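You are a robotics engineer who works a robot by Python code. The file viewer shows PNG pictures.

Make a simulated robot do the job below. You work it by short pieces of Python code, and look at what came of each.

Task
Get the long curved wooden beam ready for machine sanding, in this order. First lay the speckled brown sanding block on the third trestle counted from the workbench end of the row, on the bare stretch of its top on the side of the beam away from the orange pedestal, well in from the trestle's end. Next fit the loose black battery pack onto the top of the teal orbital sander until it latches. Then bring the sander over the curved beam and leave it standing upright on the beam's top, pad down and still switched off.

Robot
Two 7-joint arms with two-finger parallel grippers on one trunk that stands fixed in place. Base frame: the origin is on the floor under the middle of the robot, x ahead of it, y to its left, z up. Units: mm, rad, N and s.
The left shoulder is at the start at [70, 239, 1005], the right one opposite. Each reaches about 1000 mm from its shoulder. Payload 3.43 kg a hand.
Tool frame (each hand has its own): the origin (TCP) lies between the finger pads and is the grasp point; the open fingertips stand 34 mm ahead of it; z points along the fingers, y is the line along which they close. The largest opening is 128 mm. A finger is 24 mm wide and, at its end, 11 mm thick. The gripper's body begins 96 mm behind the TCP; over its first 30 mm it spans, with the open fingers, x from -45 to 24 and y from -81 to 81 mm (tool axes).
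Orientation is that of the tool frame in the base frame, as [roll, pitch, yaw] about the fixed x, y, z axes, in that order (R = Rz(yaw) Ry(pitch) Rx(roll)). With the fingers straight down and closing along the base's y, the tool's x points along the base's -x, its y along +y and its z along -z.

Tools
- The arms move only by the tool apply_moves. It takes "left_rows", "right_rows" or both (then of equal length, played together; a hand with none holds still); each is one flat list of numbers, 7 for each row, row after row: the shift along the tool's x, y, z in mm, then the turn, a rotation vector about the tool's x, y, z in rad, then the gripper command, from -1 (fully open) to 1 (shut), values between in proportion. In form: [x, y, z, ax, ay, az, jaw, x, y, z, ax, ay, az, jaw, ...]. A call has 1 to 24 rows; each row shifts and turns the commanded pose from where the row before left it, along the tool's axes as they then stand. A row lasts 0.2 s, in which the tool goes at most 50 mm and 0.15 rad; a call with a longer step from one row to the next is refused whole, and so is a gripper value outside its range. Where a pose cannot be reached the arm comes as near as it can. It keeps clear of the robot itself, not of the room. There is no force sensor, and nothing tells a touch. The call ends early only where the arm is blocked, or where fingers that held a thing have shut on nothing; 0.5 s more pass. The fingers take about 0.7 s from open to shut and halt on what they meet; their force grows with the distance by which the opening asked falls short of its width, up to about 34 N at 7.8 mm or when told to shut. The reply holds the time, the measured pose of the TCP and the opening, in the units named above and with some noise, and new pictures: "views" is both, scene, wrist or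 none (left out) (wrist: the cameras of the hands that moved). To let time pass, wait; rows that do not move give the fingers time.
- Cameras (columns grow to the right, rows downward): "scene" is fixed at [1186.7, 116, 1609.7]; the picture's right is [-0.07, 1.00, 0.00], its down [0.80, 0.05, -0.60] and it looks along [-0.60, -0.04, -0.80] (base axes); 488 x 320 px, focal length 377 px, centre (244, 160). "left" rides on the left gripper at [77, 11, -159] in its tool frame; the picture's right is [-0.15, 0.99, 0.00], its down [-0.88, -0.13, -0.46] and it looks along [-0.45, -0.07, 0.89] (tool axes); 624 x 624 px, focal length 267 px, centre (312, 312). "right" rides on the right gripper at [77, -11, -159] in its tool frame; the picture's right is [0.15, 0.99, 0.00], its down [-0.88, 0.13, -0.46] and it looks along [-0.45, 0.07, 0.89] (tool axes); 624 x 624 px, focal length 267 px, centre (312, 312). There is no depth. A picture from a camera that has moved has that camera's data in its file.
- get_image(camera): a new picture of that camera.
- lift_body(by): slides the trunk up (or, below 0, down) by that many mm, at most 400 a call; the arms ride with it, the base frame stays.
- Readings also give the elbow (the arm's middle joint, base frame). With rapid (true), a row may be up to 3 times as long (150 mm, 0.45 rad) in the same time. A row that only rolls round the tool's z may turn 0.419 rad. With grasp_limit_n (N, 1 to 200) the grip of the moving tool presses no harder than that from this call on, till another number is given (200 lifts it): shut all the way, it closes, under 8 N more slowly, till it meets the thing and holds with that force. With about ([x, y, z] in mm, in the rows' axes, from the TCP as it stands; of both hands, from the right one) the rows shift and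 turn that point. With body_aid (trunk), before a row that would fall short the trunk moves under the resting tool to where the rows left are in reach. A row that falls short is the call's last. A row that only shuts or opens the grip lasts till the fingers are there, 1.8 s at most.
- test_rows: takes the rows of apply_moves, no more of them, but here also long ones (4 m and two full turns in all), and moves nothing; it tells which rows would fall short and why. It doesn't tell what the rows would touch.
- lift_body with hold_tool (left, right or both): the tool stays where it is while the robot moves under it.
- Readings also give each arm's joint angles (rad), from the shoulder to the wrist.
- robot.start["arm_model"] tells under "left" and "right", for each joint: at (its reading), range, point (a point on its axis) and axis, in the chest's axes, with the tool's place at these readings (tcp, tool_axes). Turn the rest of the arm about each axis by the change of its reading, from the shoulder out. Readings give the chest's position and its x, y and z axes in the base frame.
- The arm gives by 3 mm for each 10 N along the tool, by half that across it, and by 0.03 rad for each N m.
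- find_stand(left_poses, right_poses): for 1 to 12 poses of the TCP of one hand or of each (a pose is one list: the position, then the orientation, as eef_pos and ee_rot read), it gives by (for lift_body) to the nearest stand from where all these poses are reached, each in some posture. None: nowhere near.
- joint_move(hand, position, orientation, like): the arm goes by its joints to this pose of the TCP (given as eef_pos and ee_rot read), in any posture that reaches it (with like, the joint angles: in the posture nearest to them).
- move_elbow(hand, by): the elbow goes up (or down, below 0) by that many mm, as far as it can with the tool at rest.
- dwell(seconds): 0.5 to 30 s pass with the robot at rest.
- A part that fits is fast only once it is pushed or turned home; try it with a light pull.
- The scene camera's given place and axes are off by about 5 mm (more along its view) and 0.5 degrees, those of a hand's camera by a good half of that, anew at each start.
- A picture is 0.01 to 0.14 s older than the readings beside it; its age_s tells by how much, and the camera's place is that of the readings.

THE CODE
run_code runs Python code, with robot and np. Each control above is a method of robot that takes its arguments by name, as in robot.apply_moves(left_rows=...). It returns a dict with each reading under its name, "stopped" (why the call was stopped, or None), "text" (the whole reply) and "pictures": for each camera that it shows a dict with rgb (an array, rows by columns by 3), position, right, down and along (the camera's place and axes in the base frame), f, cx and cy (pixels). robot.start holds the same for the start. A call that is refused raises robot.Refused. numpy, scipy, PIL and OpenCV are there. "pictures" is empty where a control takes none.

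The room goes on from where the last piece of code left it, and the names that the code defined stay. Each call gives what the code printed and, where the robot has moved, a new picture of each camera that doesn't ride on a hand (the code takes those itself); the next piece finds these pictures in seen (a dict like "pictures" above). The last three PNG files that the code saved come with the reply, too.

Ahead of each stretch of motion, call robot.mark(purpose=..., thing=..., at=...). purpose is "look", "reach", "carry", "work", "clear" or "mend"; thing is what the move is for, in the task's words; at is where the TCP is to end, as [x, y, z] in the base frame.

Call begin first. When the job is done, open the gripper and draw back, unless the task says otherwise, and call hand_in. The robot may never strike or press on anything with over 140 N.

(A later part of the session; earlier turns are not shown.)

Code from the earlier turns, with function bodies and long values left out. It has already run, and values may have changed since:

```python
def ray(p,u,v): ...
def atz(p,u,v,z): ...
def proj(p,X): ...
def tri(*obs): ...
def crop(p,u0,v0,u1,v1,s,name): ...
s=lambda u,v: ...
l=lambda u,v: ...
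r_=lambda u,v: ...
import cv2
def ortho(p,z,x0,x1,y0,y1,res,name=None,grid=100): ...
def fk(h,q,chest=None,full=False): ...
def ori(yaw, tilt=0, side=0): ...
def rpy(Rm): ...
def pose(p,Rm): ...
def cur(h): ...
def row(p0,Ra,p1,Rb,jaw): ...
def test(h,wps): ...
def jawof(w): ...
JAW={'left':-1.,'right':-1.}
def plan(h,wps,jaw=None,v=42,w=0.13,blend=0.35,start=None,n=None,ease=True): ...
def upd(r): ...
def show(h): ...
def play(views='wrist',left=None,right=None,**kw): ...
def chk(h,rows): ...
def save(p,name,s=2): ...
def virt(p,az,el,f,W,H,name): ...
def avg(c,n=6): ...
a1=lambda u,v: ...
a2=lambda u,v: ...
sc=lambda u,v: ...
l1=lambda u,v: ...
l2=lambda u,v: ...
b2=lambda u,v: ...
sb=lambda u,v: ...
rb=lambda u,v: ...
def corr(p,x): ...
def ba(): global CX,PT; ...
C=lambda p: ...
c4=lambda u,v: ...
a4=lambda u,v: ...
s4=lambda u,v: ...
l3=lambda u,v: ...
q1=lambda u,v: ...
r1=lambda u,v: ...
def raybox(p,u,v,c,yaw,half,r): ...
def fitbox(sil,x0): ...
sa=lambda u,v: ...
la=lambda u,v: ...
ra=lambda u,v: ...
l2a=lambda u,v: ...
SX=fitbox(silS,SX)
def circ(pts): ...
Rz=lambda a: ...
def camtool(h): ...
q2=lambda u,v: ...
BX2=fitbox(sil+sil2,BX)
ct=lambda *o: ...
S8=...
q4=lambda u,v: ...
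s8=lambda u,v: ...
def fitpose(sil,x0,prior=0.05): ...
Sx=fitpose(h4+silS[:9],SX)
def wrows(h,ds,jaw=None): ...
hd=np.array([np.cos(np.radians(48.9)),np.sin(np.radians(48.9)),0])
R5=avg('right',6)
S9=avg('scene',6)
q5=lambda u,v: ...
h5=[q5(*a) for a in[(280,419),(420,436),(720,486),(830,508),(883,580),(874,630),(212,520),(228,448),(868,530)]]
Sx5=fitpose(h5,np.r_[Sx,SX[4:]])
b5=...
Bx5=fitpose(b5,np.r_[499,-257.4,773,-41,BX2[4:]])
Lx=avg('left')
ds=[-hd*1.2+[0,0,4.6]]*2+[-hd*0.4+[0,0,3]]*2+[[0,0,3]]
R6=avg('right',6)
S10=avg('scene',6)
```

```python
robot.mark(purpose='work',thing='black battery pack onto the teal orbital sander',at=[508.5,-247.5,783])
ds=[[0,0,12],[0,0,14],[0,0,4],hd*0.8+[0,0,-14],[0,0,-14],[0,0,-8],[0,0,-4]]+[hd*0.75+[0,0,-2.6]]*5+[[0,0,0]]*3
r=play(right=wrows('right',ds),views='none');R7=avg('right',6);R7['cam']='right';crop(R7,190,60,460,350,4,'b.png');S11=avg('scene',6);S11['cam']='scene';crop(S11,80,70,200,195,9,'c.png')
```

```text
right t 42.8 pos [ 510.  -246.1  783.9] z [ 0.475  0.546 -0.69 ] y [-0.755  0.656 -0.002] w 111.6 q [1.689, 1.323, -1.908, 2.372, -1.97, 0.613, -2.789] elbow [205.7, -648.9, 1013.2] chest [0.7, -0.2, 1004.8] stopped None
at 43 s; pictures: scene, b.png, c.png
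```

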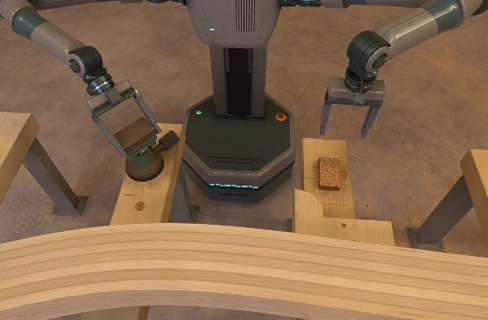

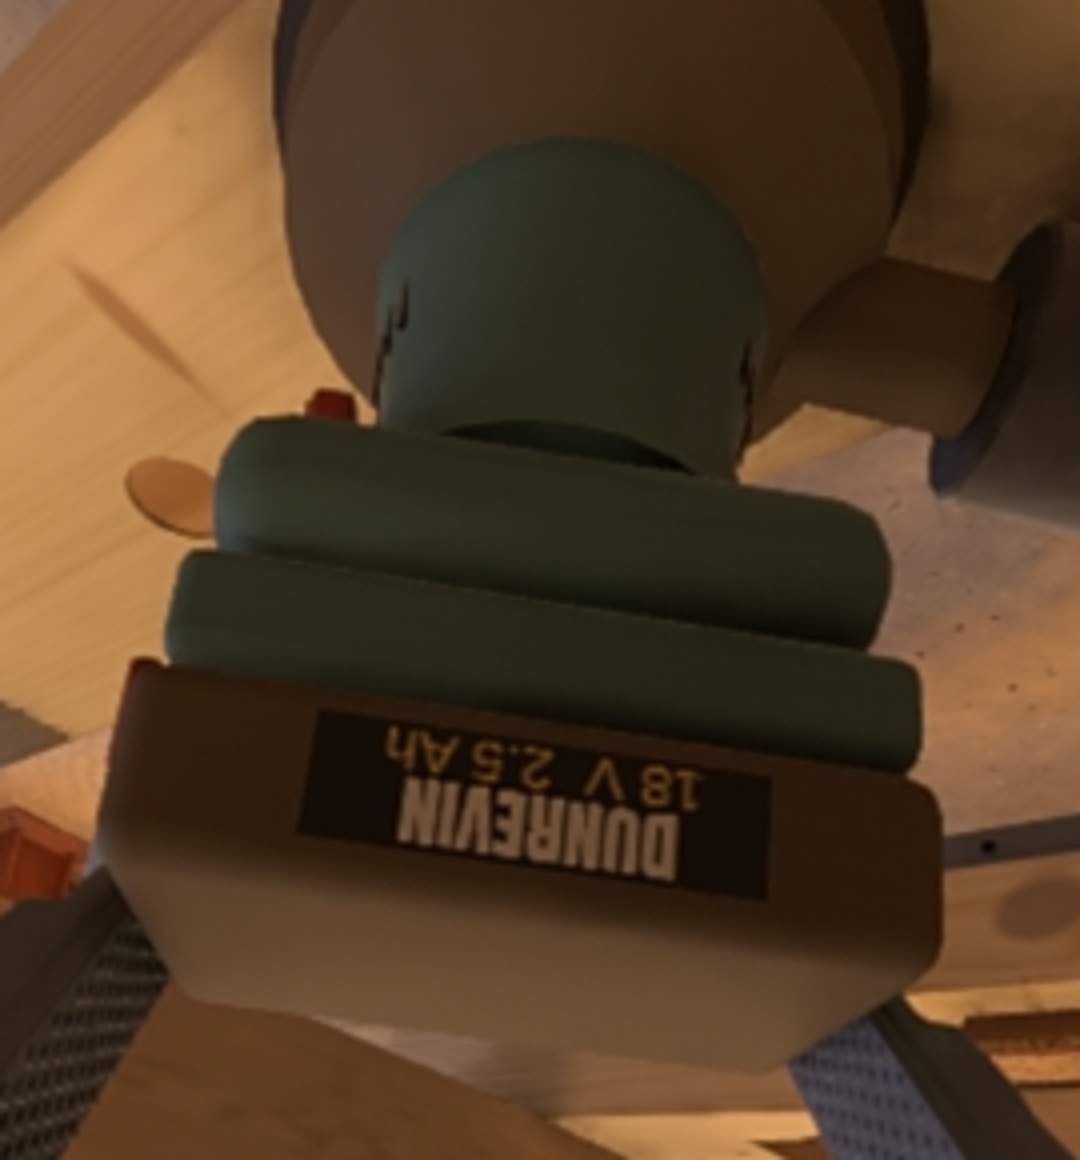

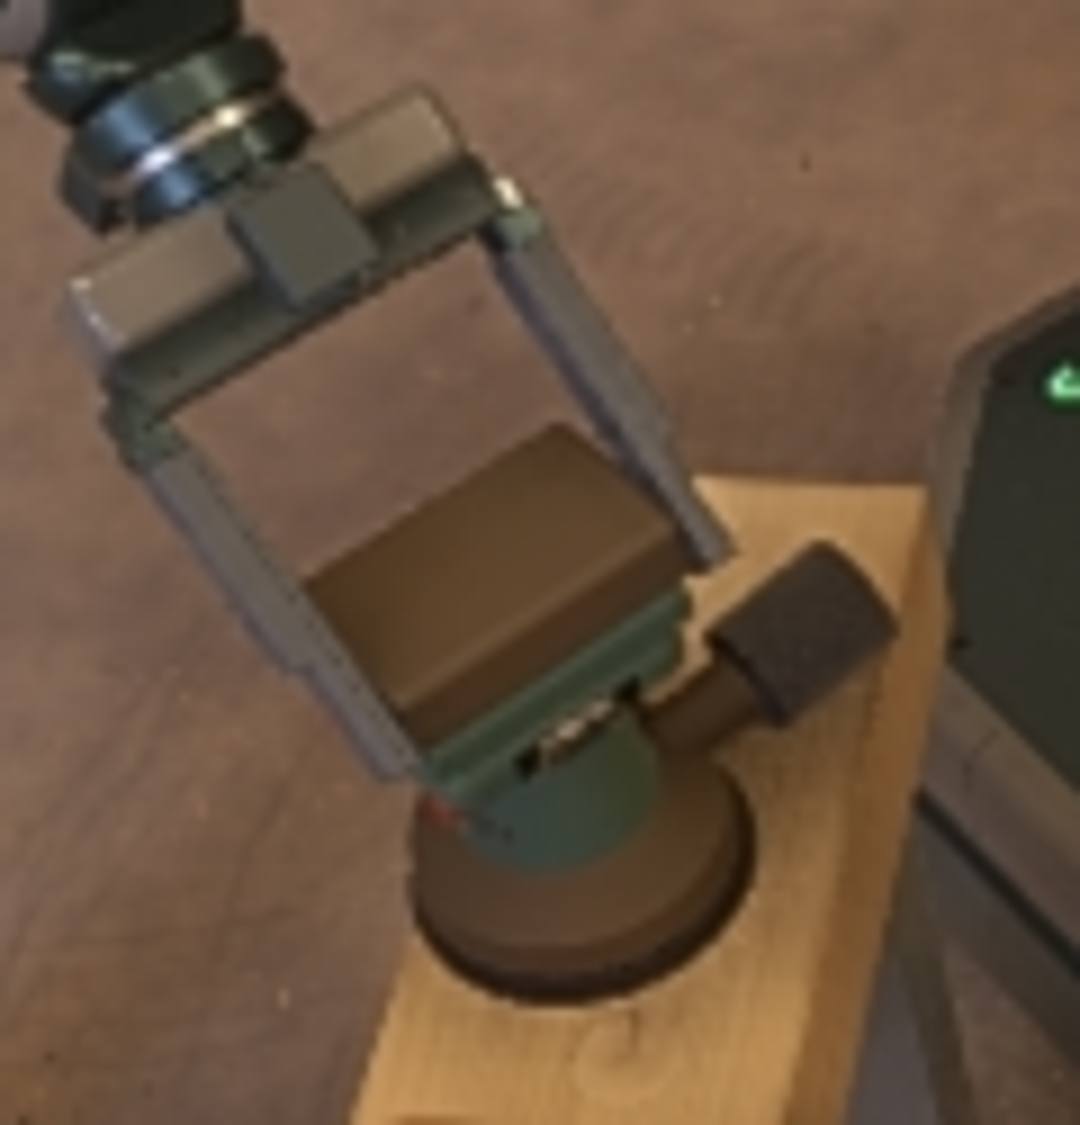

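```python
robot.mark(purpose='work',thing='black battery pack: light pull to check the latch',at=[508.5,-247.5,791])
ds=[-hd*1.25+[0,0,4.5]]*3+[-hd*0.4+[0,0,3]]*2+[[0,0,3]]
r=play(right=wrows('right',ds),views='none');R8=avg('right',6);R8['cam']='right';crop(R8,190,60,460,350,4,'b.png');S12=avg('scene',6);S12['cam']='scene';crop(S12,80,70,200,195,9,'c.png')
```

```text
right t 44.4 pos [ 506.3 -247.9  794.1] z [ 0.473  0.544 -0.693] y [-0.753  0.658  0.002] w 111.6 q [1.719, 1.335, -1.913, 2.386, -1.944, 0.628, -2.794] elbow [198.5, -651.6, 1016.9] chest [2.9, -1.1, 1008.5] stopped None
at 44 s; pictures: scene, b.png, c.png
```

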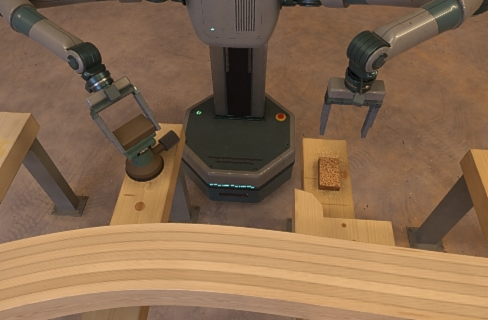

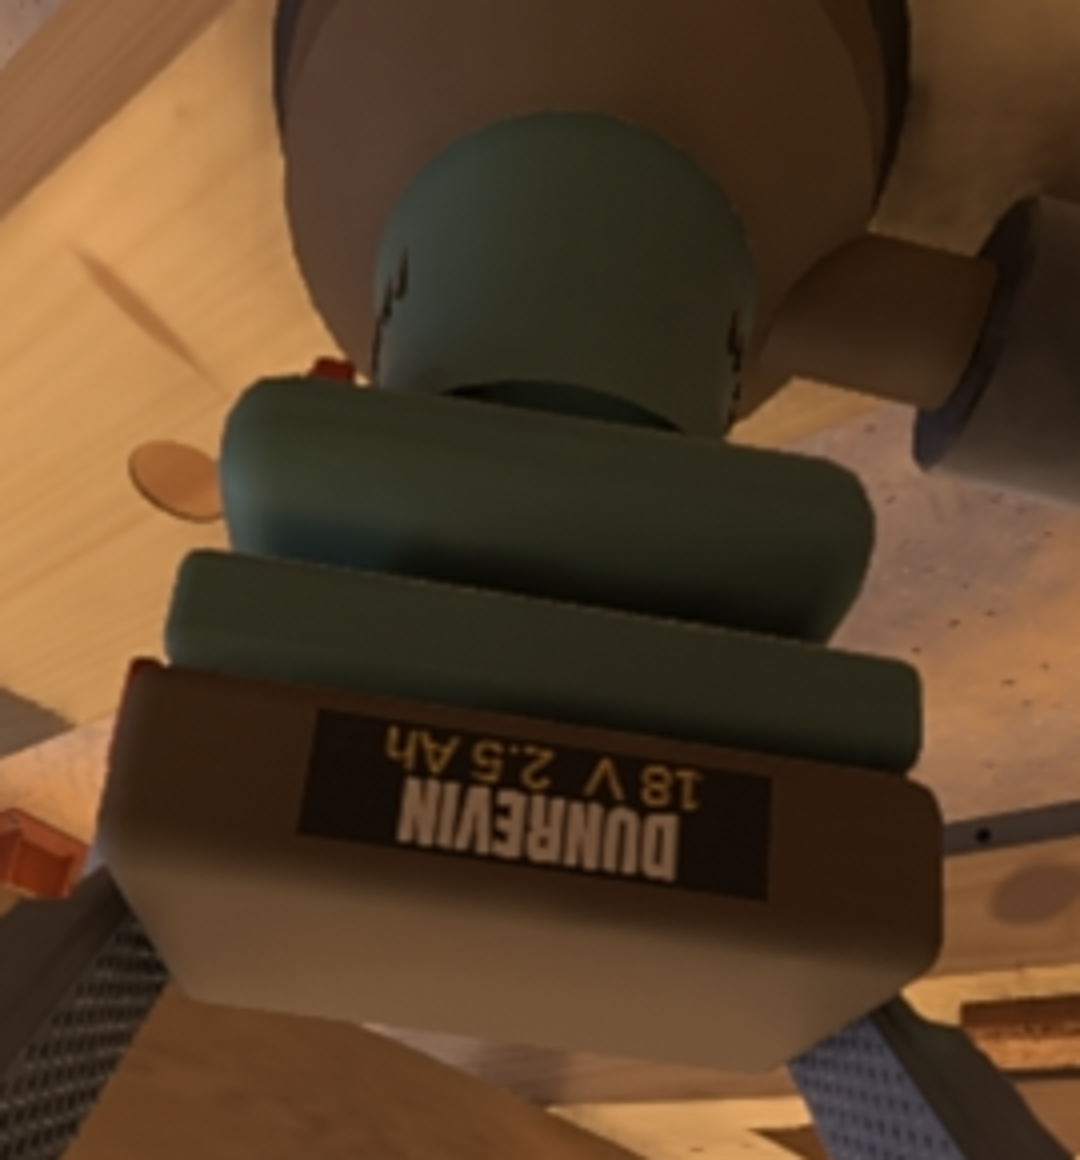

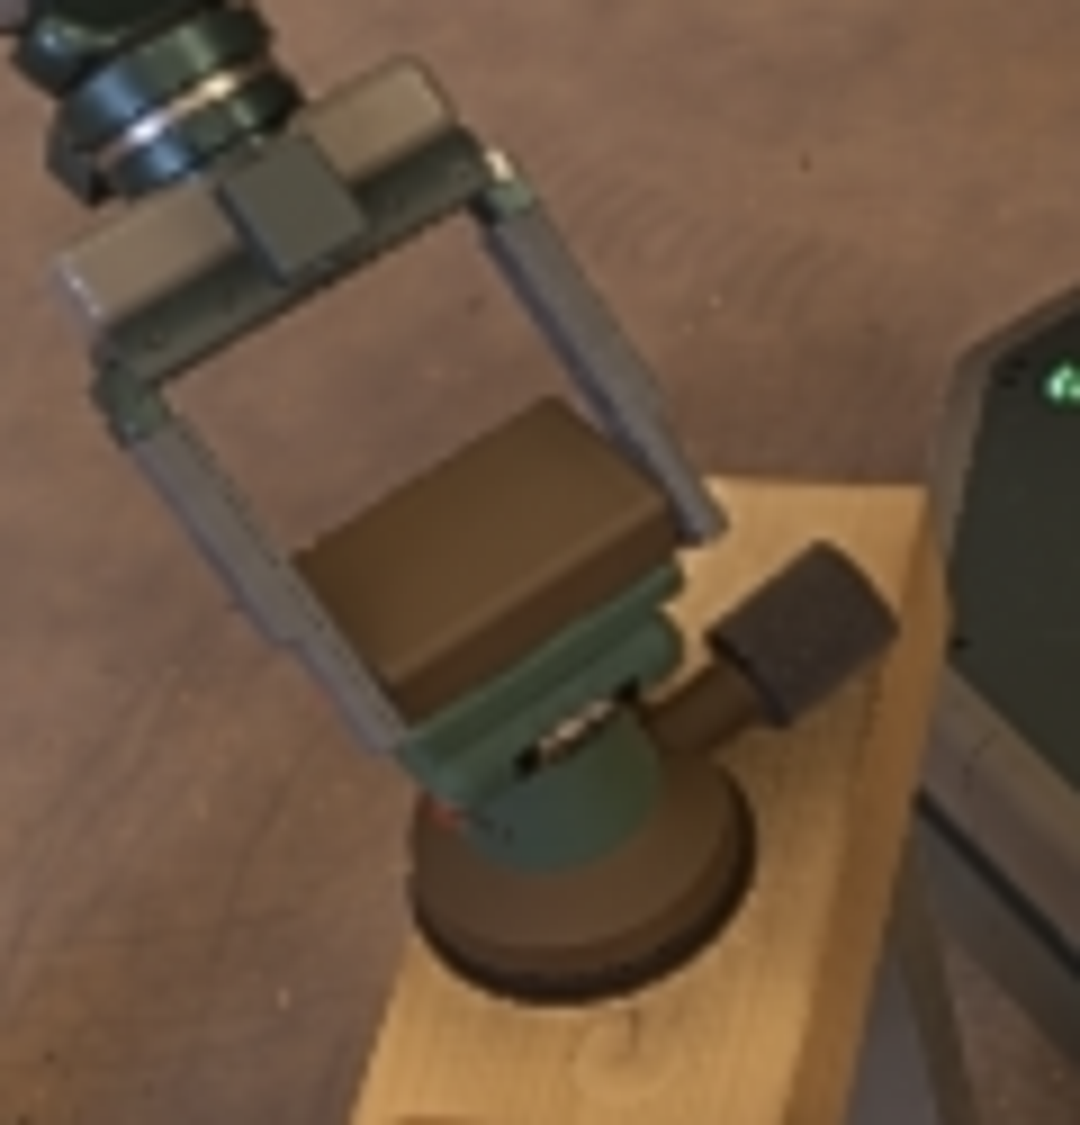

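```python
def shift(A,B,box):
    u0,v0,u1,v1=box
    a=cv2.cvtColor(A['rgb'],cv2.COLOR_RGB2GRAY).astype(np.float32)[v0:v1,u0:u1];b=cv2.cvtColor(B['rgb'],cv2.COLOR_RGB2GRAY).astype(np.float32)
    W=np.array([[1,0,u0],[0,1,v0]],np.float32)
    _,W=cv2.findTransformECC(a,b,W,cv2.MOTION_TRANSLATION,(3,200,1e-6),None,1)
    return (W[:,2]-[u0,v0]).round(2)
for n,B in[('hover',S8),('press1',S9),('pull1',S10),('press2',S11),('pull2',S12)]:
    print(n,'bag',shift(S8,B,(161,128,182,148)),'pad',shift(S8,B,(123,166,166,184)),'label',shift(S8,B,(137,149,152,158)),'bat',shift(S8,B,(124,111,146,128)))
for n,box in[('headL',(238,160,262,192)),('headR',(390,180,416,218)),('padL',(250,60,272,120)),('padR',(405,60,425,120)),('neck',(300,90,360,110)),('label',(262,235,390,290)),('knot',(218,170,240,196)),('bag',(430,110,500,200))]:
    print(n,shift(R5,R7,box))
q7=lambda u,v:(R7,190+u/4,60+v/4)
def bright(p,box,s,name,g=0.55):
    a=p['rgb'].astype(float)/255;q=dict(p);q['rgb']=(np.clip(a*1.6,0,1)**g*255).astype(np.uint8);crop(q,*box,s,name)
for p,n in[(R5,'a.png'),(R7,'b.png')]:
    q=C(p);q['rgb']=(np.clip(p['rgb']/255*1.8,0,1)**0.7*255).astype(np.uint8);virt(q,48.9,-30,1000,1200,1100,n)
```

```text
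hover bag [0. 0.] pad [0. 0.] label [0. 0.] bat [0. 0.]
press1 bag [-0.05 -0.12] pad [-0.02  0.01] label [ 0.05 -0.03] bat [0.63 2.9 ]
pull1 bag [-0.14 -0.17] pad [-0.02 -0.  ] label [ 0.04 -0.05] bat [-0.56  0.25]
press2 bag [-0.35 -0.44] pad [-0.02  0.01] label [ 0.13 -0.08] bat [0.56 3.24]
pull2 bag [-0.28 -0.33] pad [-0.03 -0.  ] label [ 0.12 -0.12] bat [-0.36  0.19]
headL [ 0.55 -0.55]
headR [ 2.18 -1.61]
padL [ 0.9  -2.55]
padR [ 2.67 -3.04]
neck [ 1.99 -2.27]
label [0.07 0.68]
knot [ 0.42 -1.6 ]
bag [ 3.27 -3.12]
at 44 s; pictures: a.png, b.png
```

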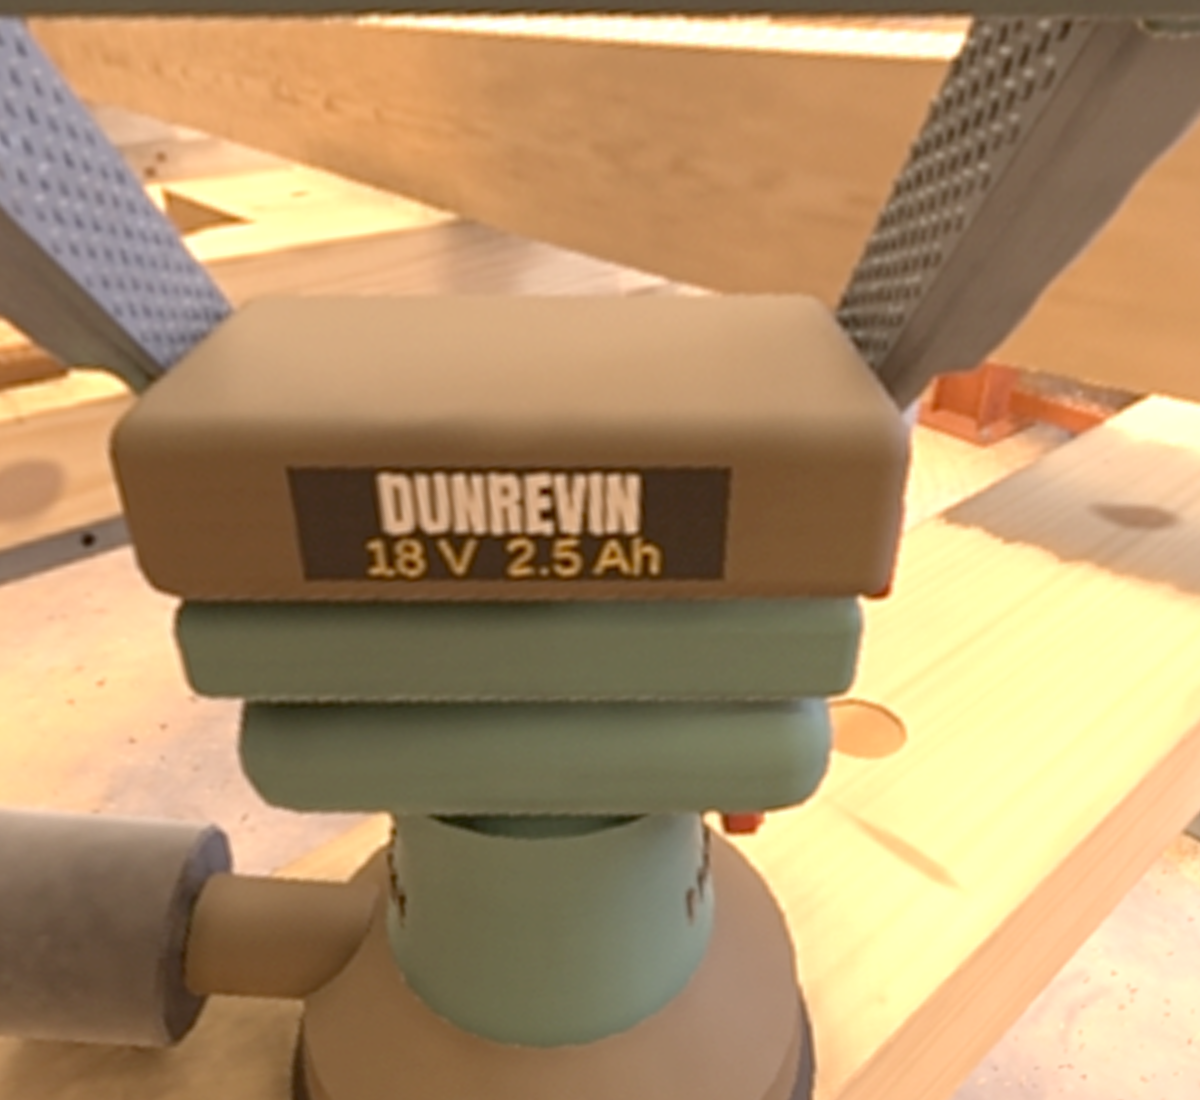

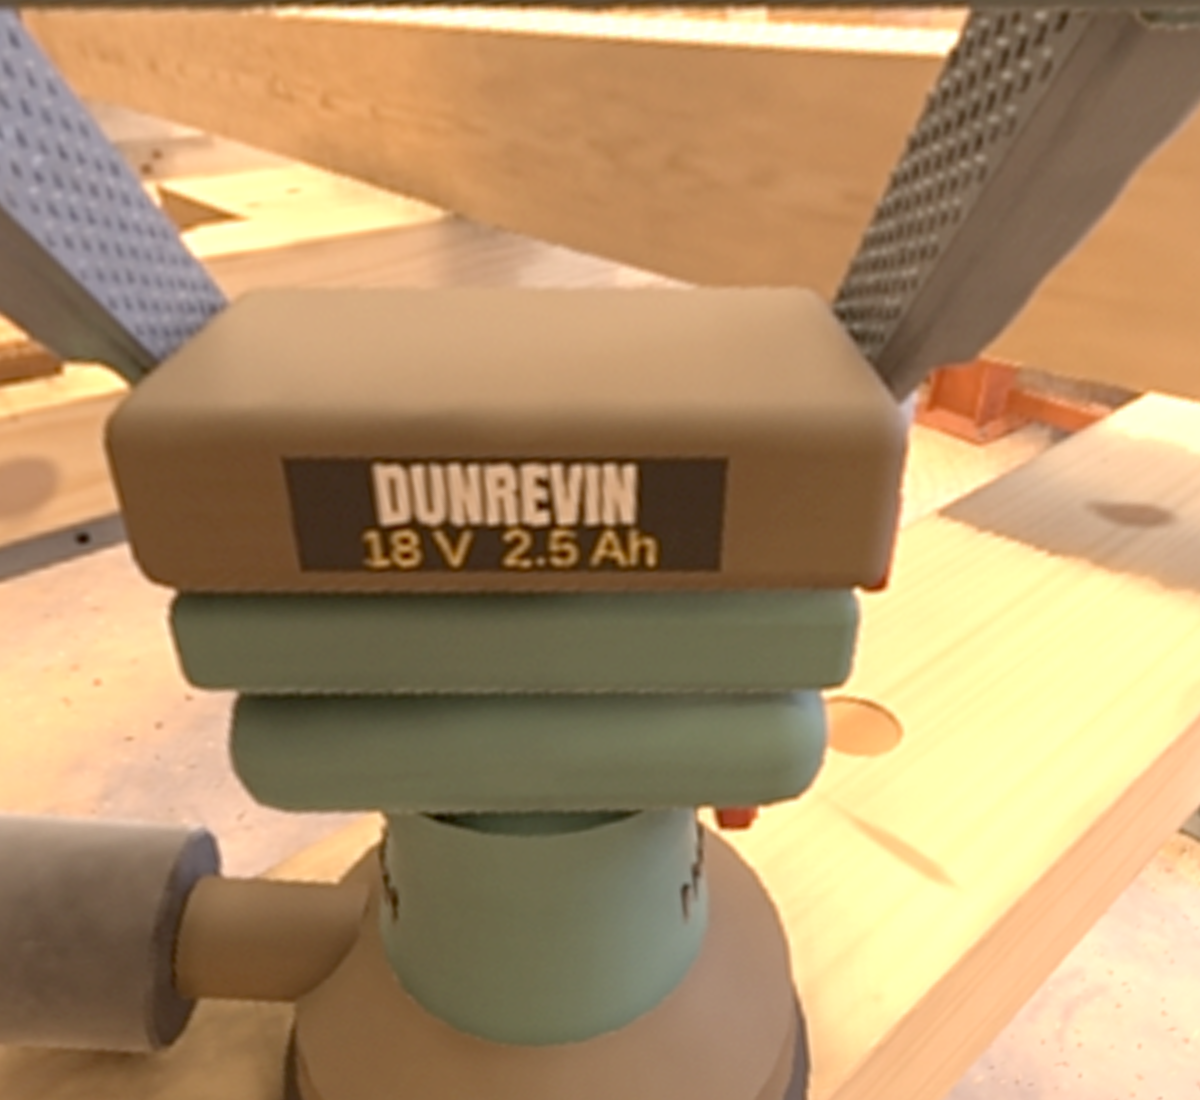

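```python
offL=np.array([15,-0.4,0])
def tcpfor(yaw,z,c=np.array([499.3,-257.5])): return np.r_[c,z]+Rz(yaw)@offL
for lift in [0,100,150,200,250,300,350]:
    wps=[(tcpfor(48.9,825-lift),ori(48.9,46))]+[(tcpfor(y,825-lift),ori(y,46)) for y in np.linspace(48.9,-130.5,13)[1:]]+[(tcpfor(-130.5,770-lift),ori(-130.5,46))]
    print(lift,test('right',wps))
print(robot.find_stand(right_poses=[pose(tcpfor(y,800),ori(y,46)) for y in[48,0,-45,-90,-130]])['text'])
```

```text
0 right hand would fall short: row 3, 4, 5, 6, 7, 8, 9, 10, 11, 12, 13, 14 (row 3: joint 4 at its end (1 is at the shoulder); short by 2.0 mm and 0.192 rad; another posture of the arm reaches the last pose; with body_aid the robot looks for a place from which the rows are in reach)
100 right hand would fall short: row 4, 5, 6, 7, 8, 9, 10 (row 4: joint 4 at its end (1 is at the shoulder); short by 4.0 mm and 0.227 rad; another posture of the arm reaches the last pose; with body_aid the robot looks for a place from which the rows are in reach)
150 right hand would fall short: row 5, 6 (row 5: joint 4, 5 at its end (1 is at the shoulder); short by 3.0 mm and 0.244 rad; another posture of the arm reaches the last pose; with body_aid the robot looks for a place from which the rows are in reach)
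200 right hand would fall short: row 4, 5, 6, 7, 8, 9, 10, 11, 12, 13, 14 (row 4: joint 5 at its end (1 is at the shoulder); short by 1.0 mm and 0.122 rad; another posture of the arm reaches the last pose; with body_aid the robot looks for a place from which the rows are in reach)
250 right hand would fall short: row 4, 5, 6, 7, 8, 9, 10, 11, 12, 13, 14 (row 4: joint 5, 7 at its end (1 is at the shoulder); short by 2.0 mm and 0.14 rad; another posture of the arm reaches the last pose; with body_aid the robot looks for a place from which the rows are in reach)
300 right hand would fall short: row 4, 5, 6, 7, 8, 9, 10, 11, 12, 13, 14 (row 4: joint 5, 7 at its end (1 is at the shoulder); short by 2.0 mm and 0.157 rad; another posture of the arm reaches the last pose; with body_aid the robot looks for a place from which the rows are in reach)
350 right hand would fall short: row 4, 5, 6, 7, 8, 9, 10, 11, 12, 13, 14 (row 4: joint 5, 7 at its end (1 is at the shoulder); short by 2.0 mm and 0.192 rad; another posture of the arm reaches the last pose; with body_aid the robot looks for a place from which the rows are in reach)
by: -200.0
at 44 s; pictures: scene
```

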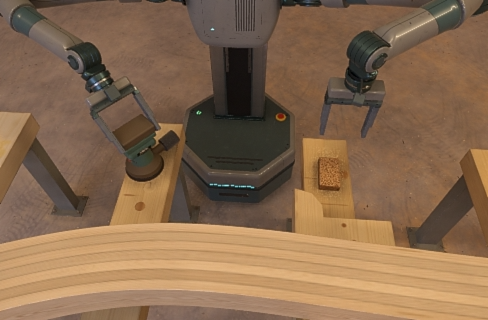

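```python
def arc(lift,bulge=110,by=0,z=835,n=12):
    w=[(tcpfor(48.9,z-10-lift),ori(48.9,46))]
    for k in range(1,n+1):
        u=k/n;y=48.9-179.4*u;b=np.sin(np.pi*u**0.8)
        w.append((tcpfor(y,z-lift)+[bulge*b,by*b,0],ori(y,46)))
    return w
for lift in [0,40,80,120,160]:
    for bulge in [50,80,110]:
        print(lift,bulge,test('right',arc(lift,bulge)+[(tcpfor(-130.5,800-lift),ori(-130.5,46)),(tcpfor(-130.5,770-lift),ori(-130.5,46))])[:170])
```

```text
0 50 every row is in reach
0 80 every row is in reach
0 110 every row is in reach
40 50 every row is in reach
40 80 every row is in reach
40 110 every row is in reach
80 50 every row is in reach
80 80 every row is in reach
80 110 every row is in reach
120 50 every row is in reach
120 80 every row is in reach
120 110 every row is in reach
160 50 every row is in reach
160 80 every row is in reach
160 110 every row is in reach
at 44 s; pictures: scene
```

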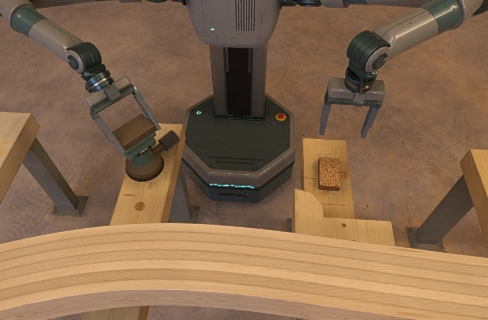

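```python
p0=np.array([507.6,-248.6,794.]);Ra=ori(48.9,46)
wt=np.ones(24);wt[0]=wt[-1]=0.4;wt[1]=wt[-2]=0.8;us=np.cumsum(wt)/wt.sum()
rows=[];p,Rm=p0,Ra;e0=p0-tcpfor(48.9,794)
for u in us:
    y=48.9-179.3*u;q=tcpfor(y,794+7*u+38*np.sin(np.pi*u**0.8)**0.8 if u<0.9999 else 801)+[75*np.sin(np.pi*u**0.8),0,0]+e0*(1-u);Rq=ori(y,46)
    rows.append(row(p,Rm,q,Rq,1));p,Rm=q,Rq
print(np.abs(np.array(rows)).max(0),max(np.linalg.norm(a[3:6]) for a in rows),chk('right',rows),q)
if 'every' in chk('right',rows):
    robot.mark(purpose='mend',thing='black battery pack: turn it end for end over the sander',at=[float(x) for x in q])
    r=play(right=rows,views='none');R9=avg('right',10);R9['cam']='right';save(R9,'a.png');crop(R9,190,60,460,350,4,'b.png');S13=avg('scene',6);S13['cam']='scene';crop(S13,80,70,200,195,9,'c.png')
```

```text
[11.783 10.922  5.253  0.1    0.     0.097  1.   ] 0.13970425664401087 every row is in reach [ 489.274 -268.664  801.   ]
right t 50.1 pos [ 489.8 -266.1  801.5] z [-0.467 -0.544 -0.697] y [ 0.759 -0.651  0.   ] w 111.6 q [1.929, 0.445, -2.206, 1.782, -1.098, 1.827, 0.274] elbow [449.5, -399.6, 1128.5] chest [3.7, 0.8, 1003.6] stopped None
at 50 s; pictures: scene, a.png, b.png, c.png
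```

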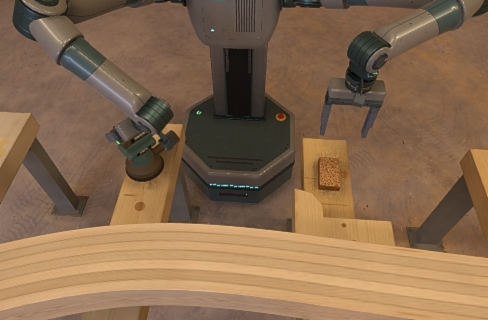

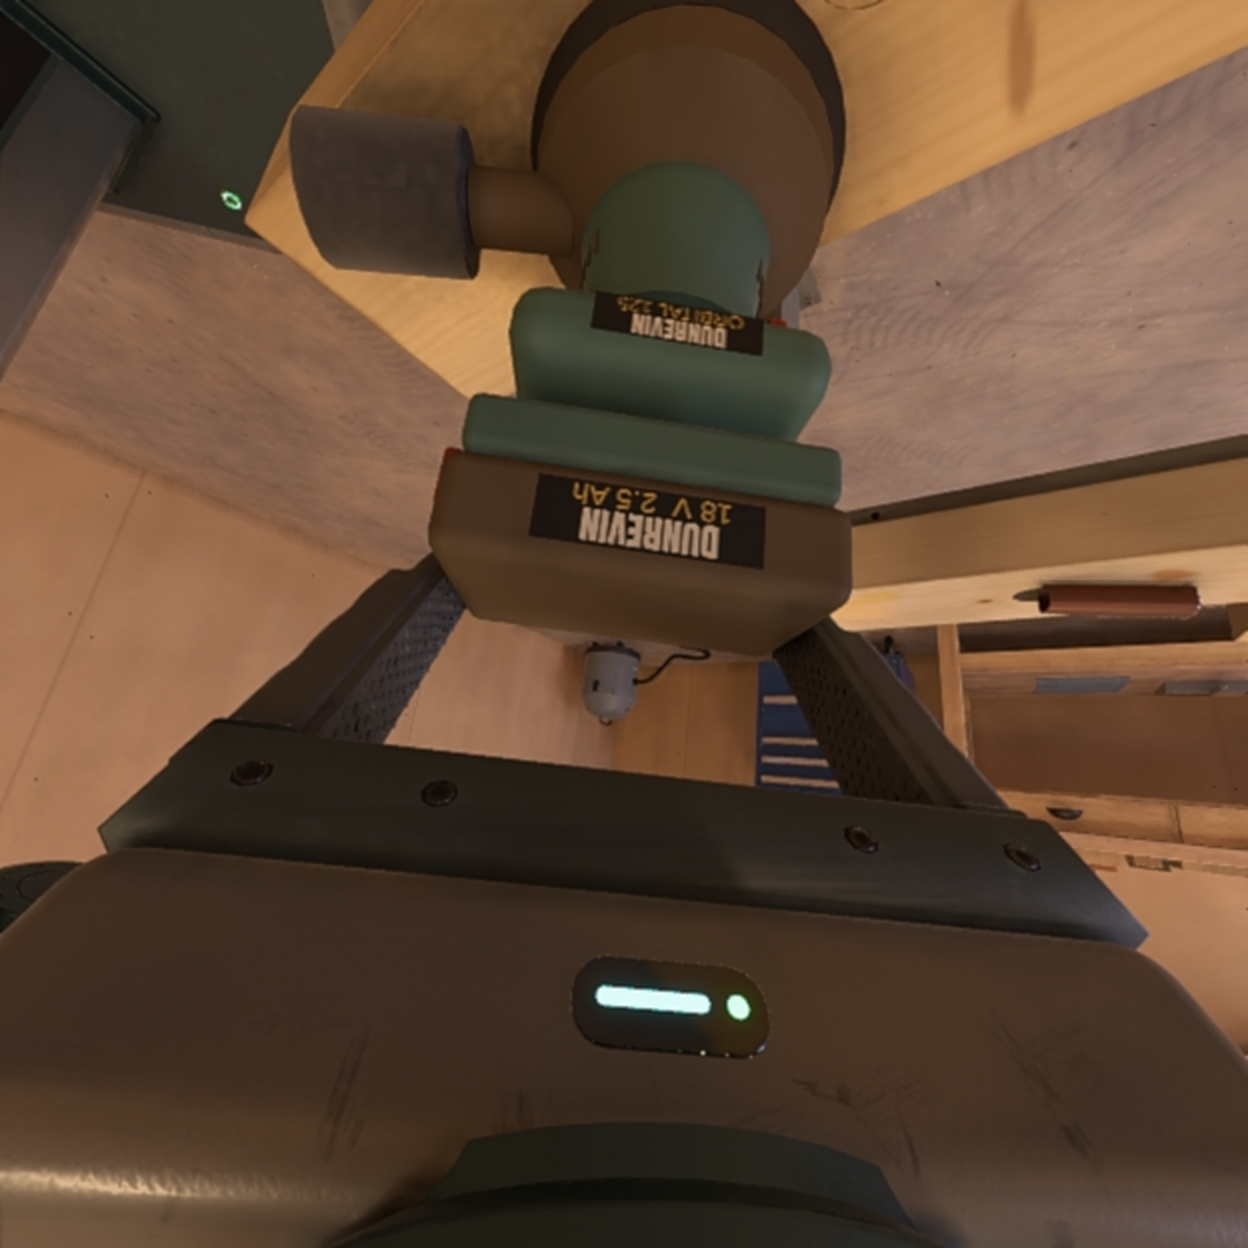

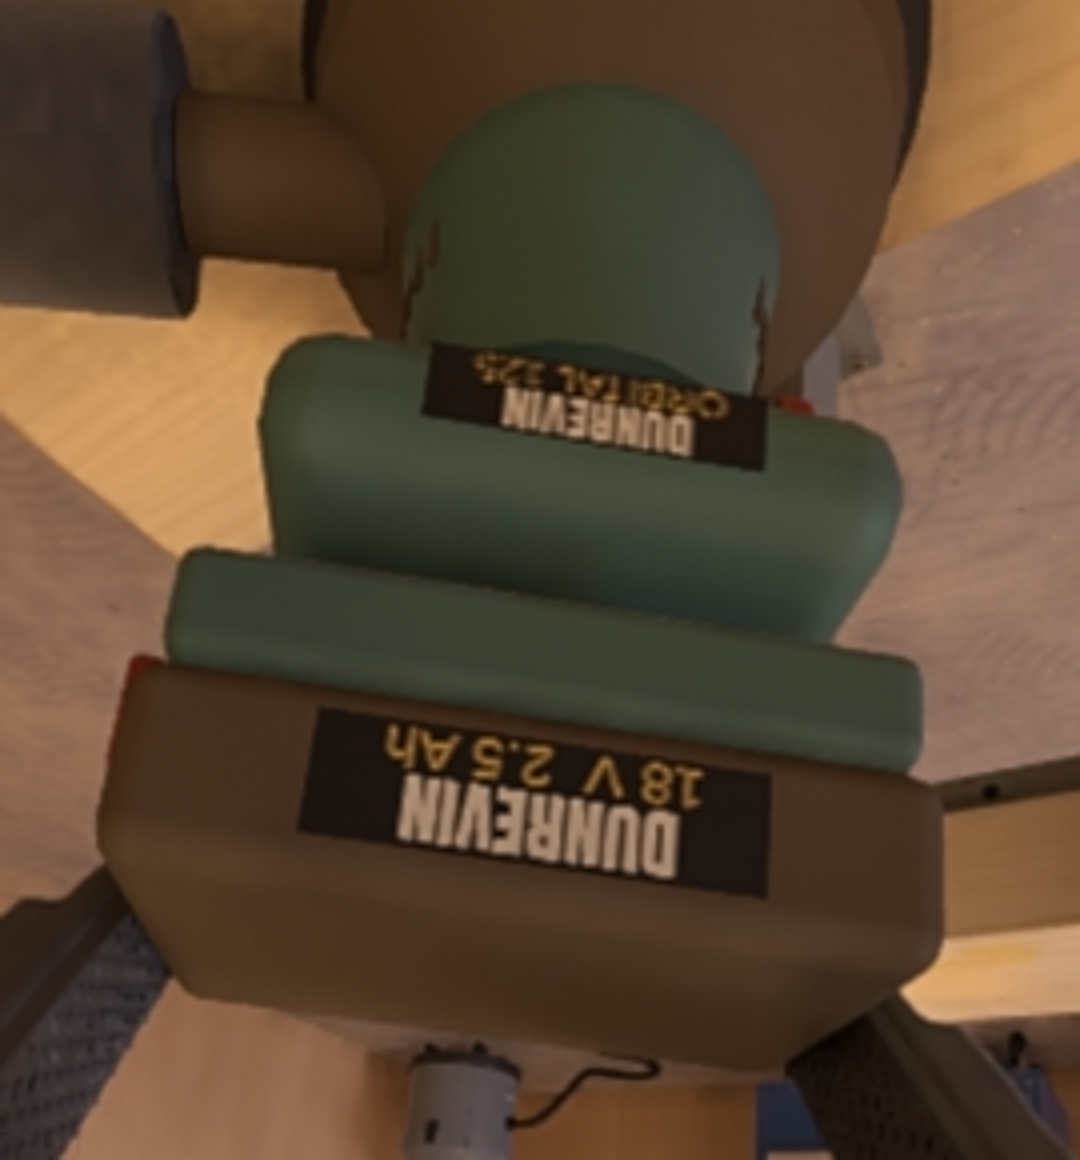

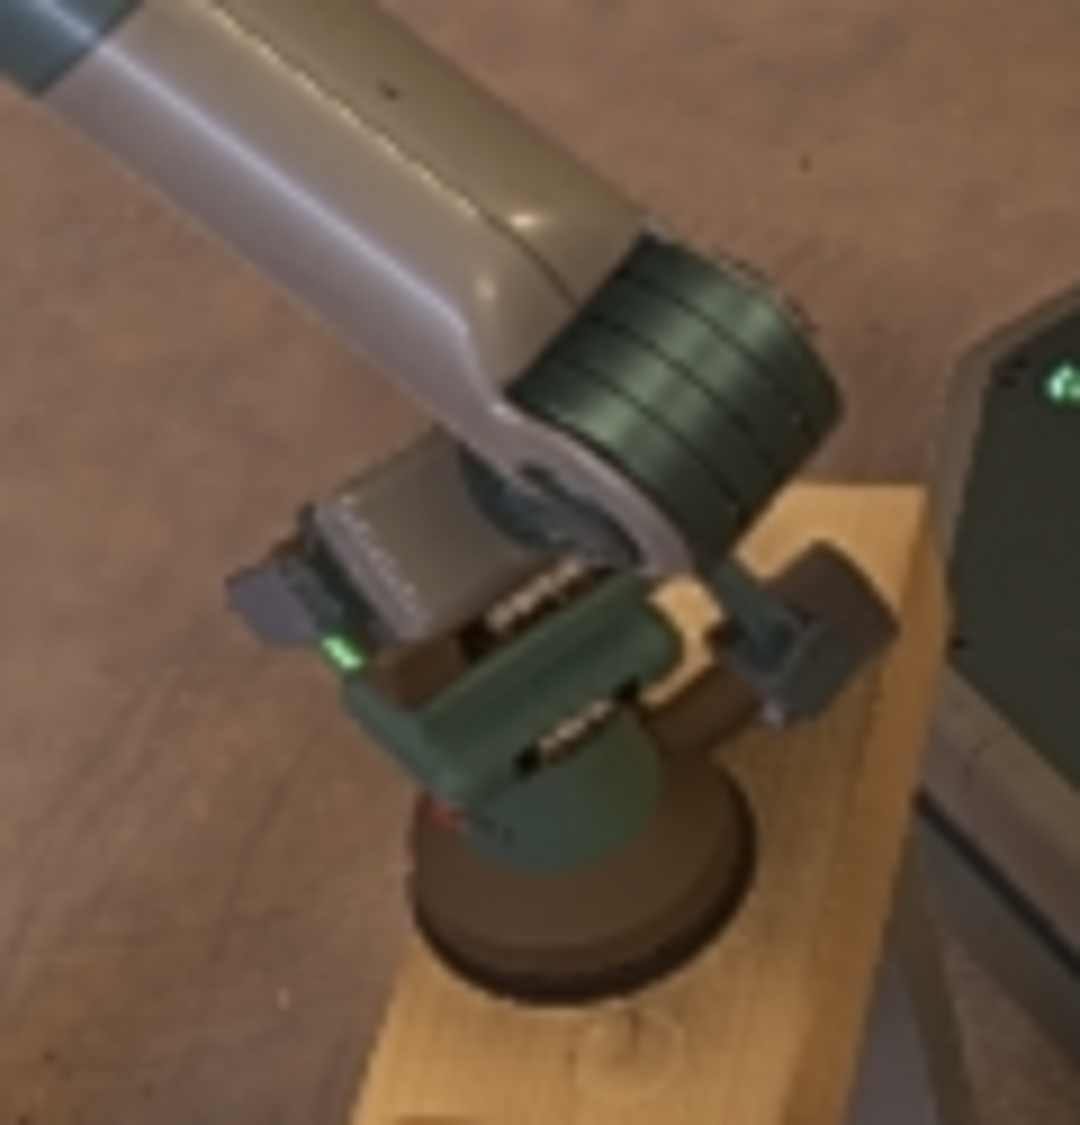

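```python
q9=lambda u,v:(R9,190+u/4,60+v/4)
h9=[q9(*a) for a in[(330,334),(410,344),(780,408),(845,420),(904,495),(880,565),(840,630),(272,530),(257,420),(272,365),(886,443)]]
Sx9=fitpose(h9,np.r_[Sx,SX[4:]])
bpts=[(110,760),(150,940),(220,1003),(500,1038),(740,1070),(850,1020),(942,870),(880,768),(200,667),(550,720)]
Bx9=fitpose([q9(*a) for a in bpts],np.r_[499,-257.4,790,-41,BX2[4:]])
print(Rz(130.4)@(Bx9[:3]-Sx9[:3]),'gap',Bx9[2]-31.5-(Sx9[2]+SX[6]))
```

```text
[ 501.241 -257.719  728.592  -40.181] [-0.3  0.3  0.1 -0.1  0.5 -0.3  0.2 -0.4  0.3  0.2 -0.5]
[ 499.507 -256.041  791.124  -40.342] [-0.2  0.8 -0.3 -0.6 -0.4  0.8 -0.1  0.1 -0.2 -0.3]
[-0.153 -2.408 62.532] gap 18.29118469131538
at 50 s; pictures: none, as the robot has not moved
```

```python
hd=Rz(-130.4)@[1,0,0];lt=Rz(-130.4)@[0,1,0]
robot.mark(purpose='work',thing='black battery pack onto the teal orbital sander',at=[491.5,-268,784])
ds=[lt*2.4+[0,0,-8],[0,0,-6],[0,0,-3.1]]+[hd*0.65+[0,0,-2.4]]*4+[[0,0,0]]*2
r=play(right=wrows('right',ds),views='none');R10=avg('right',6);R10['cam']='right';crop(R10,190,60,460,350,4,'b.png');S14=avg('scene',6);S14['cam']='scene';crop(S14,80,70,200,195,9,'c.png')
```

```text
right t 52.0 pos [ 492.2 -268.8  784.2] z [-0.468 -0.547 -0.694] y [ 0.759 -0.651  0.   ] w 111.6 q [1.894, 0.443, -2.211, 1.765, -1.124, 1.815, 0.267] elbow [455.3, -396.3, 1110.4] chest [3.1, 2.3, 1004.5] stopped None
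at 52 s; pictures: scene, b.png, c.png
```

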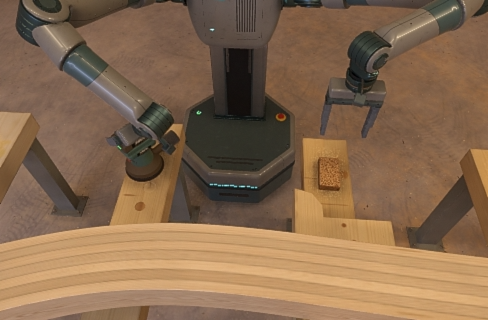

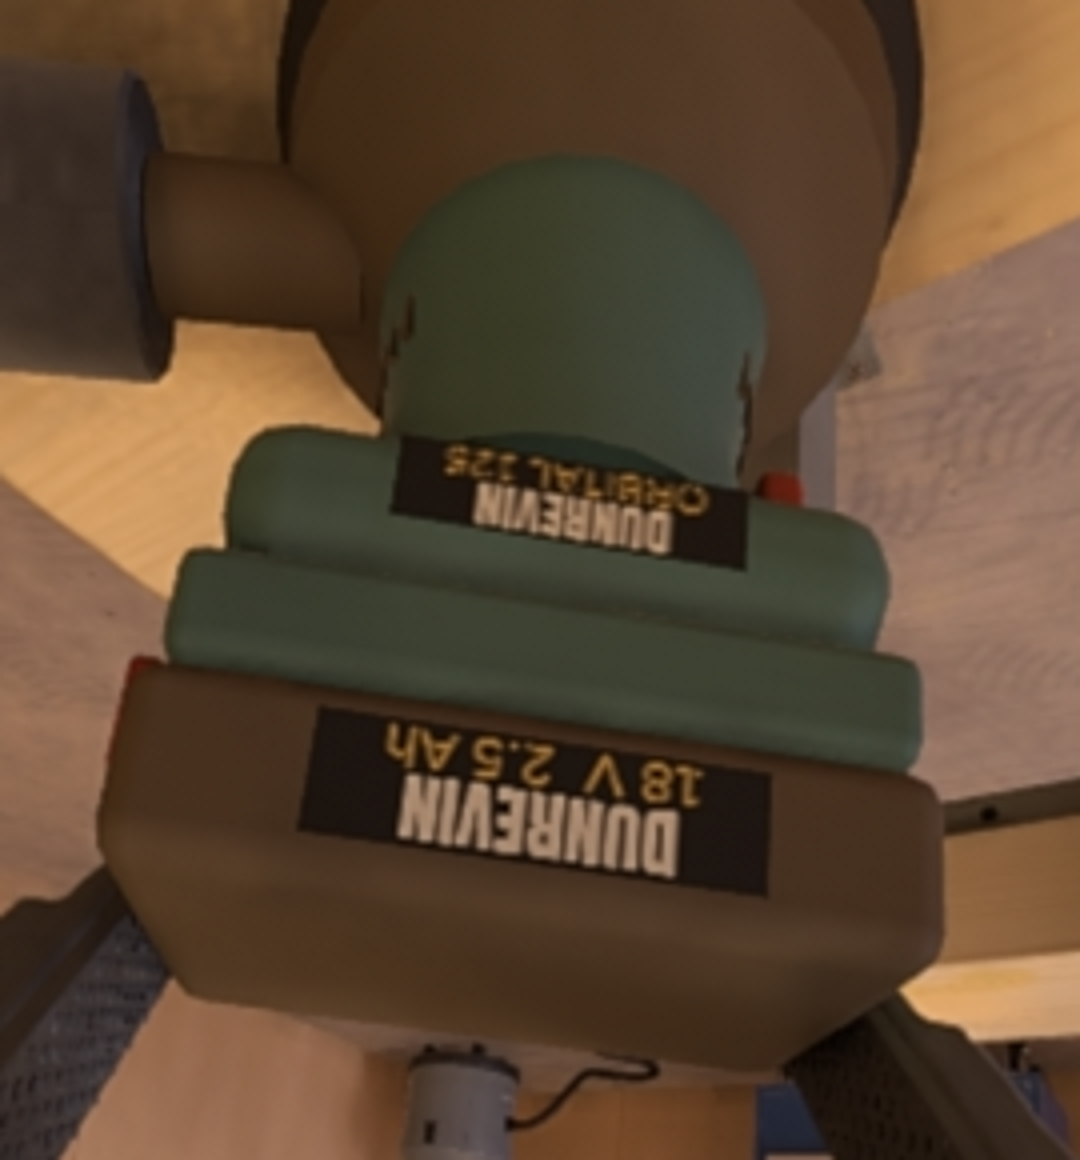

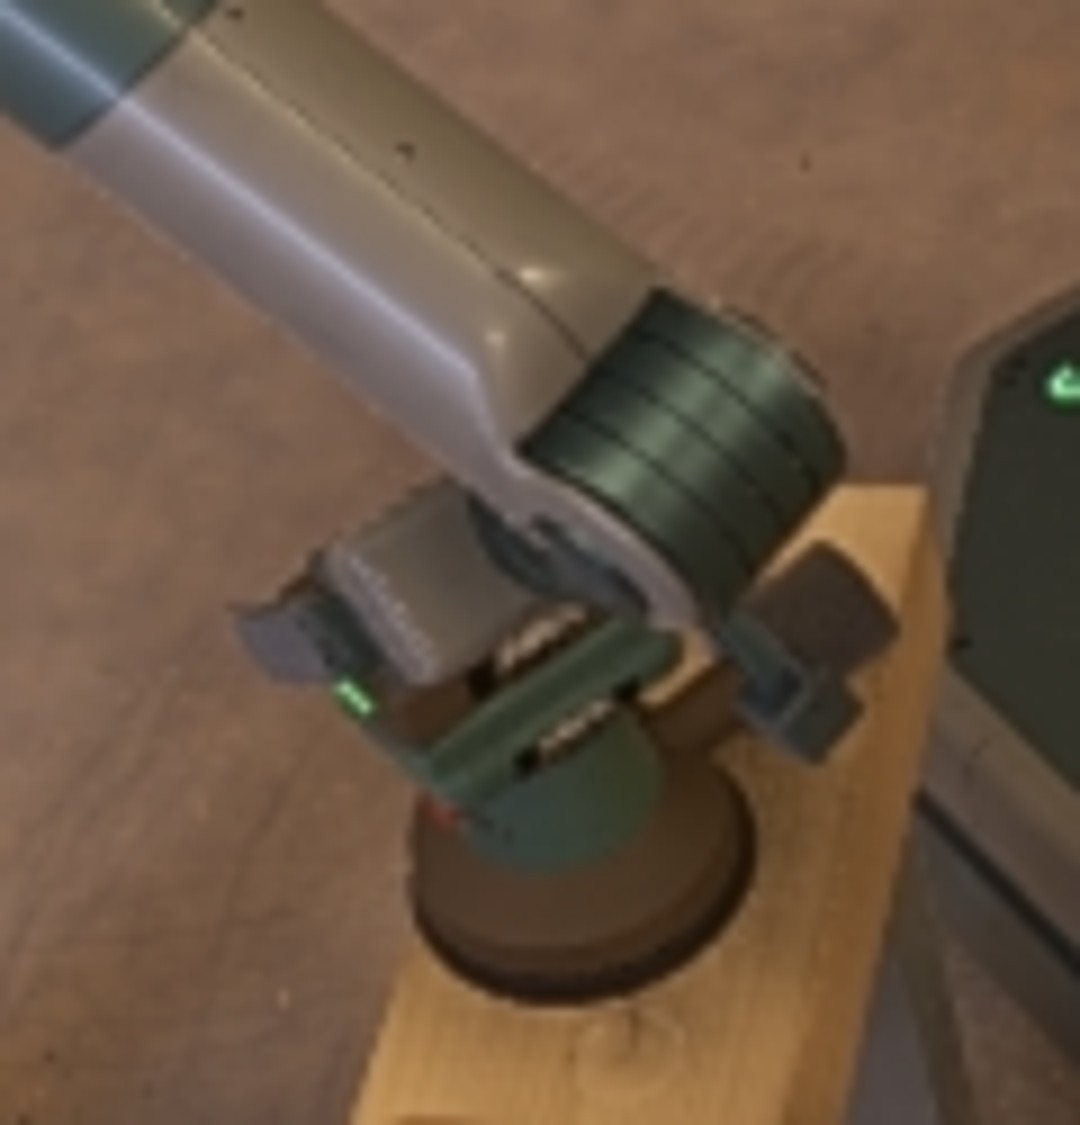

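```python
robot.mark(purpose='work',thing='black battery pack: light pull to check the latch',at=[491.5,-268,786])
ds=[-hd*1.1+[0,0,4]]*2+[-hd*0.7+[0,0,3.2]]
r=play(right=wrows('right',ds),views='none');R11=avg('right',6);R11['cam']='right';crop(R11,190,60,460,350,4,'b.png');S15=avg('scene',6);S15['cam']='scene'
def rel(A,B): print('sander label',shift(A,B,(288,166,380,200)),'battery label',shift(A,B,(262,235,390,290)),'trestle',shift(A,B,(480,10,560,110)))
rel(R10,R11);print('pad',shift(S14,S15,(123,166,166,184)))
```

```text
right t 53.1 pos [ 491.4 -269.7  784.2] z [-0.463 -0.547 -0.697] y [ 0.762 -0.648  0.002] w 111.6 q [1.909, 0.44, -2.224, 1.773, -1.115, 1.803, 0.269] elbow [450.4, -399.5, 1117.0] chest [4.5, 0.5, 1002.5] stopped None
sander label [-0.06  0.02] battery label [-0.03 -0.04] trestle [-0.66 -0.45]
pad [-0.14 -0.02]
at 53 s; pictures: scene, b.png
```

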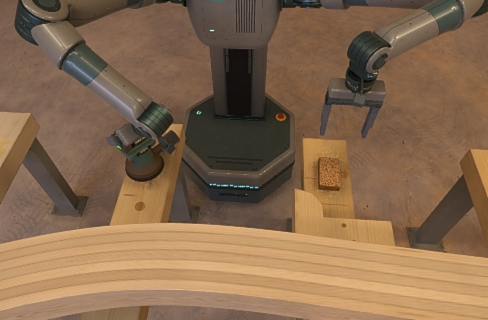

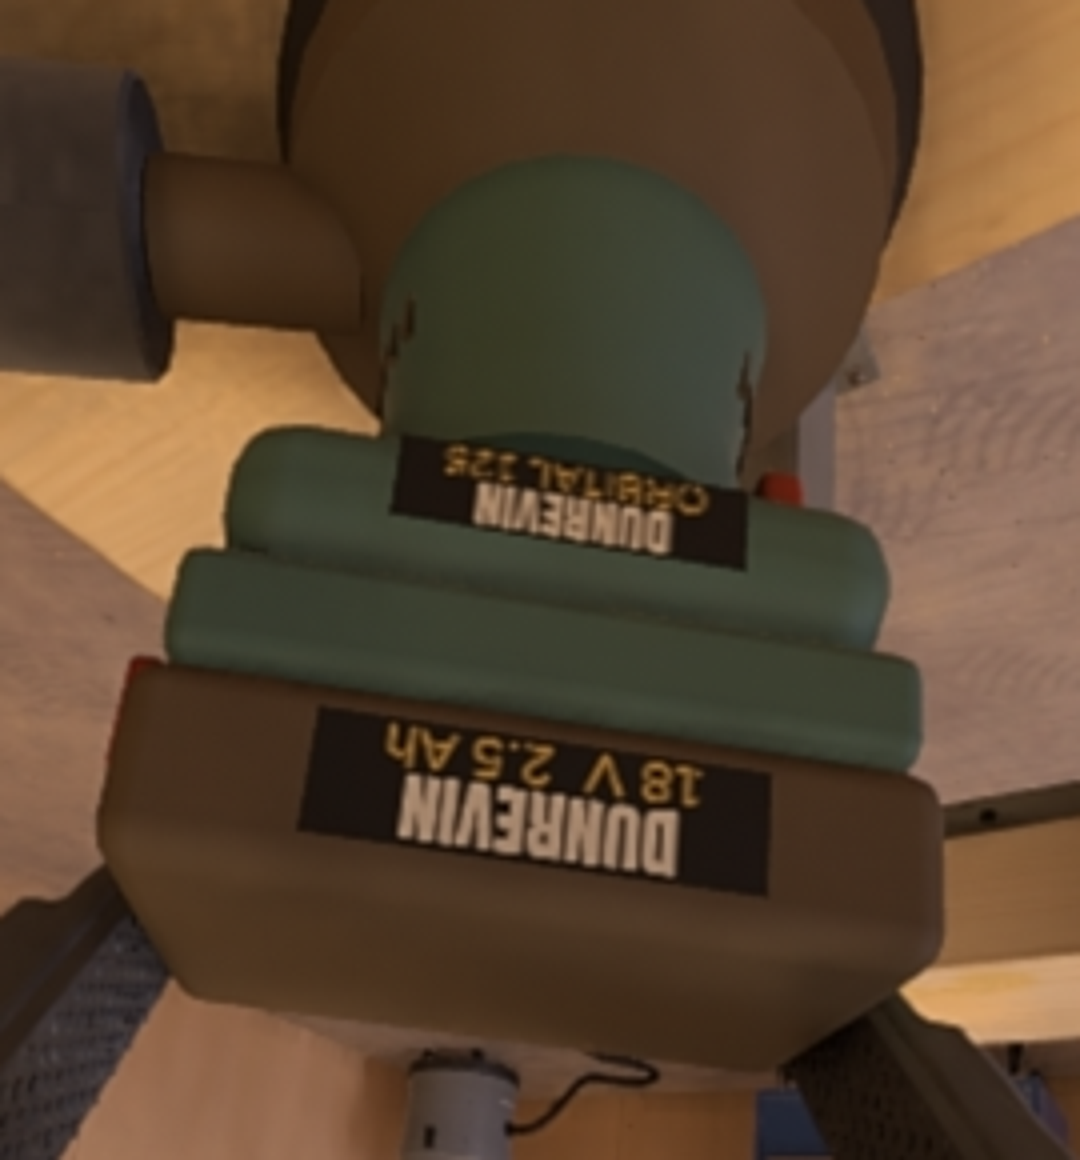

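```python
robot.mark(purpose='work',thing='black battery pack: light pull to check the latch',at=[491.5,-268,793])
ds=[[0,0,3]]*3
r=play(right=wrows('right',ds),views='none');R12=avg('right',6);R12['cam']='right';crop(R12,190,60,460,350,4,'b.png');S16=avg('scene',6);S16['cam']='scene';crop(S16,80,70,200,195,9,'c.png')
rel(R10,R12);print('pad',shift(S14,S16,(123,166,166,184)))
```

```text
right t 54.0 pos [ 490.7 -271.6  790.8] z [-0.468 -0.55  -0.692] y [ 0.759 -0.651  0.004] w 111.6 q [1.922, 0.443, -2.222, 1.782, -1.11, 1.813, 0.272] elbow [452.0, -401.7, 1123.4] chest [5.6, 0.3, 1003.9] stopped None
sander label [-0.05  0.02] battery label [-0.01 -0.03] trestle [  0.19 -12.82]
pad [-1.35 -1.34]
at 54 s; pictures: scene, b.png, c.png
```

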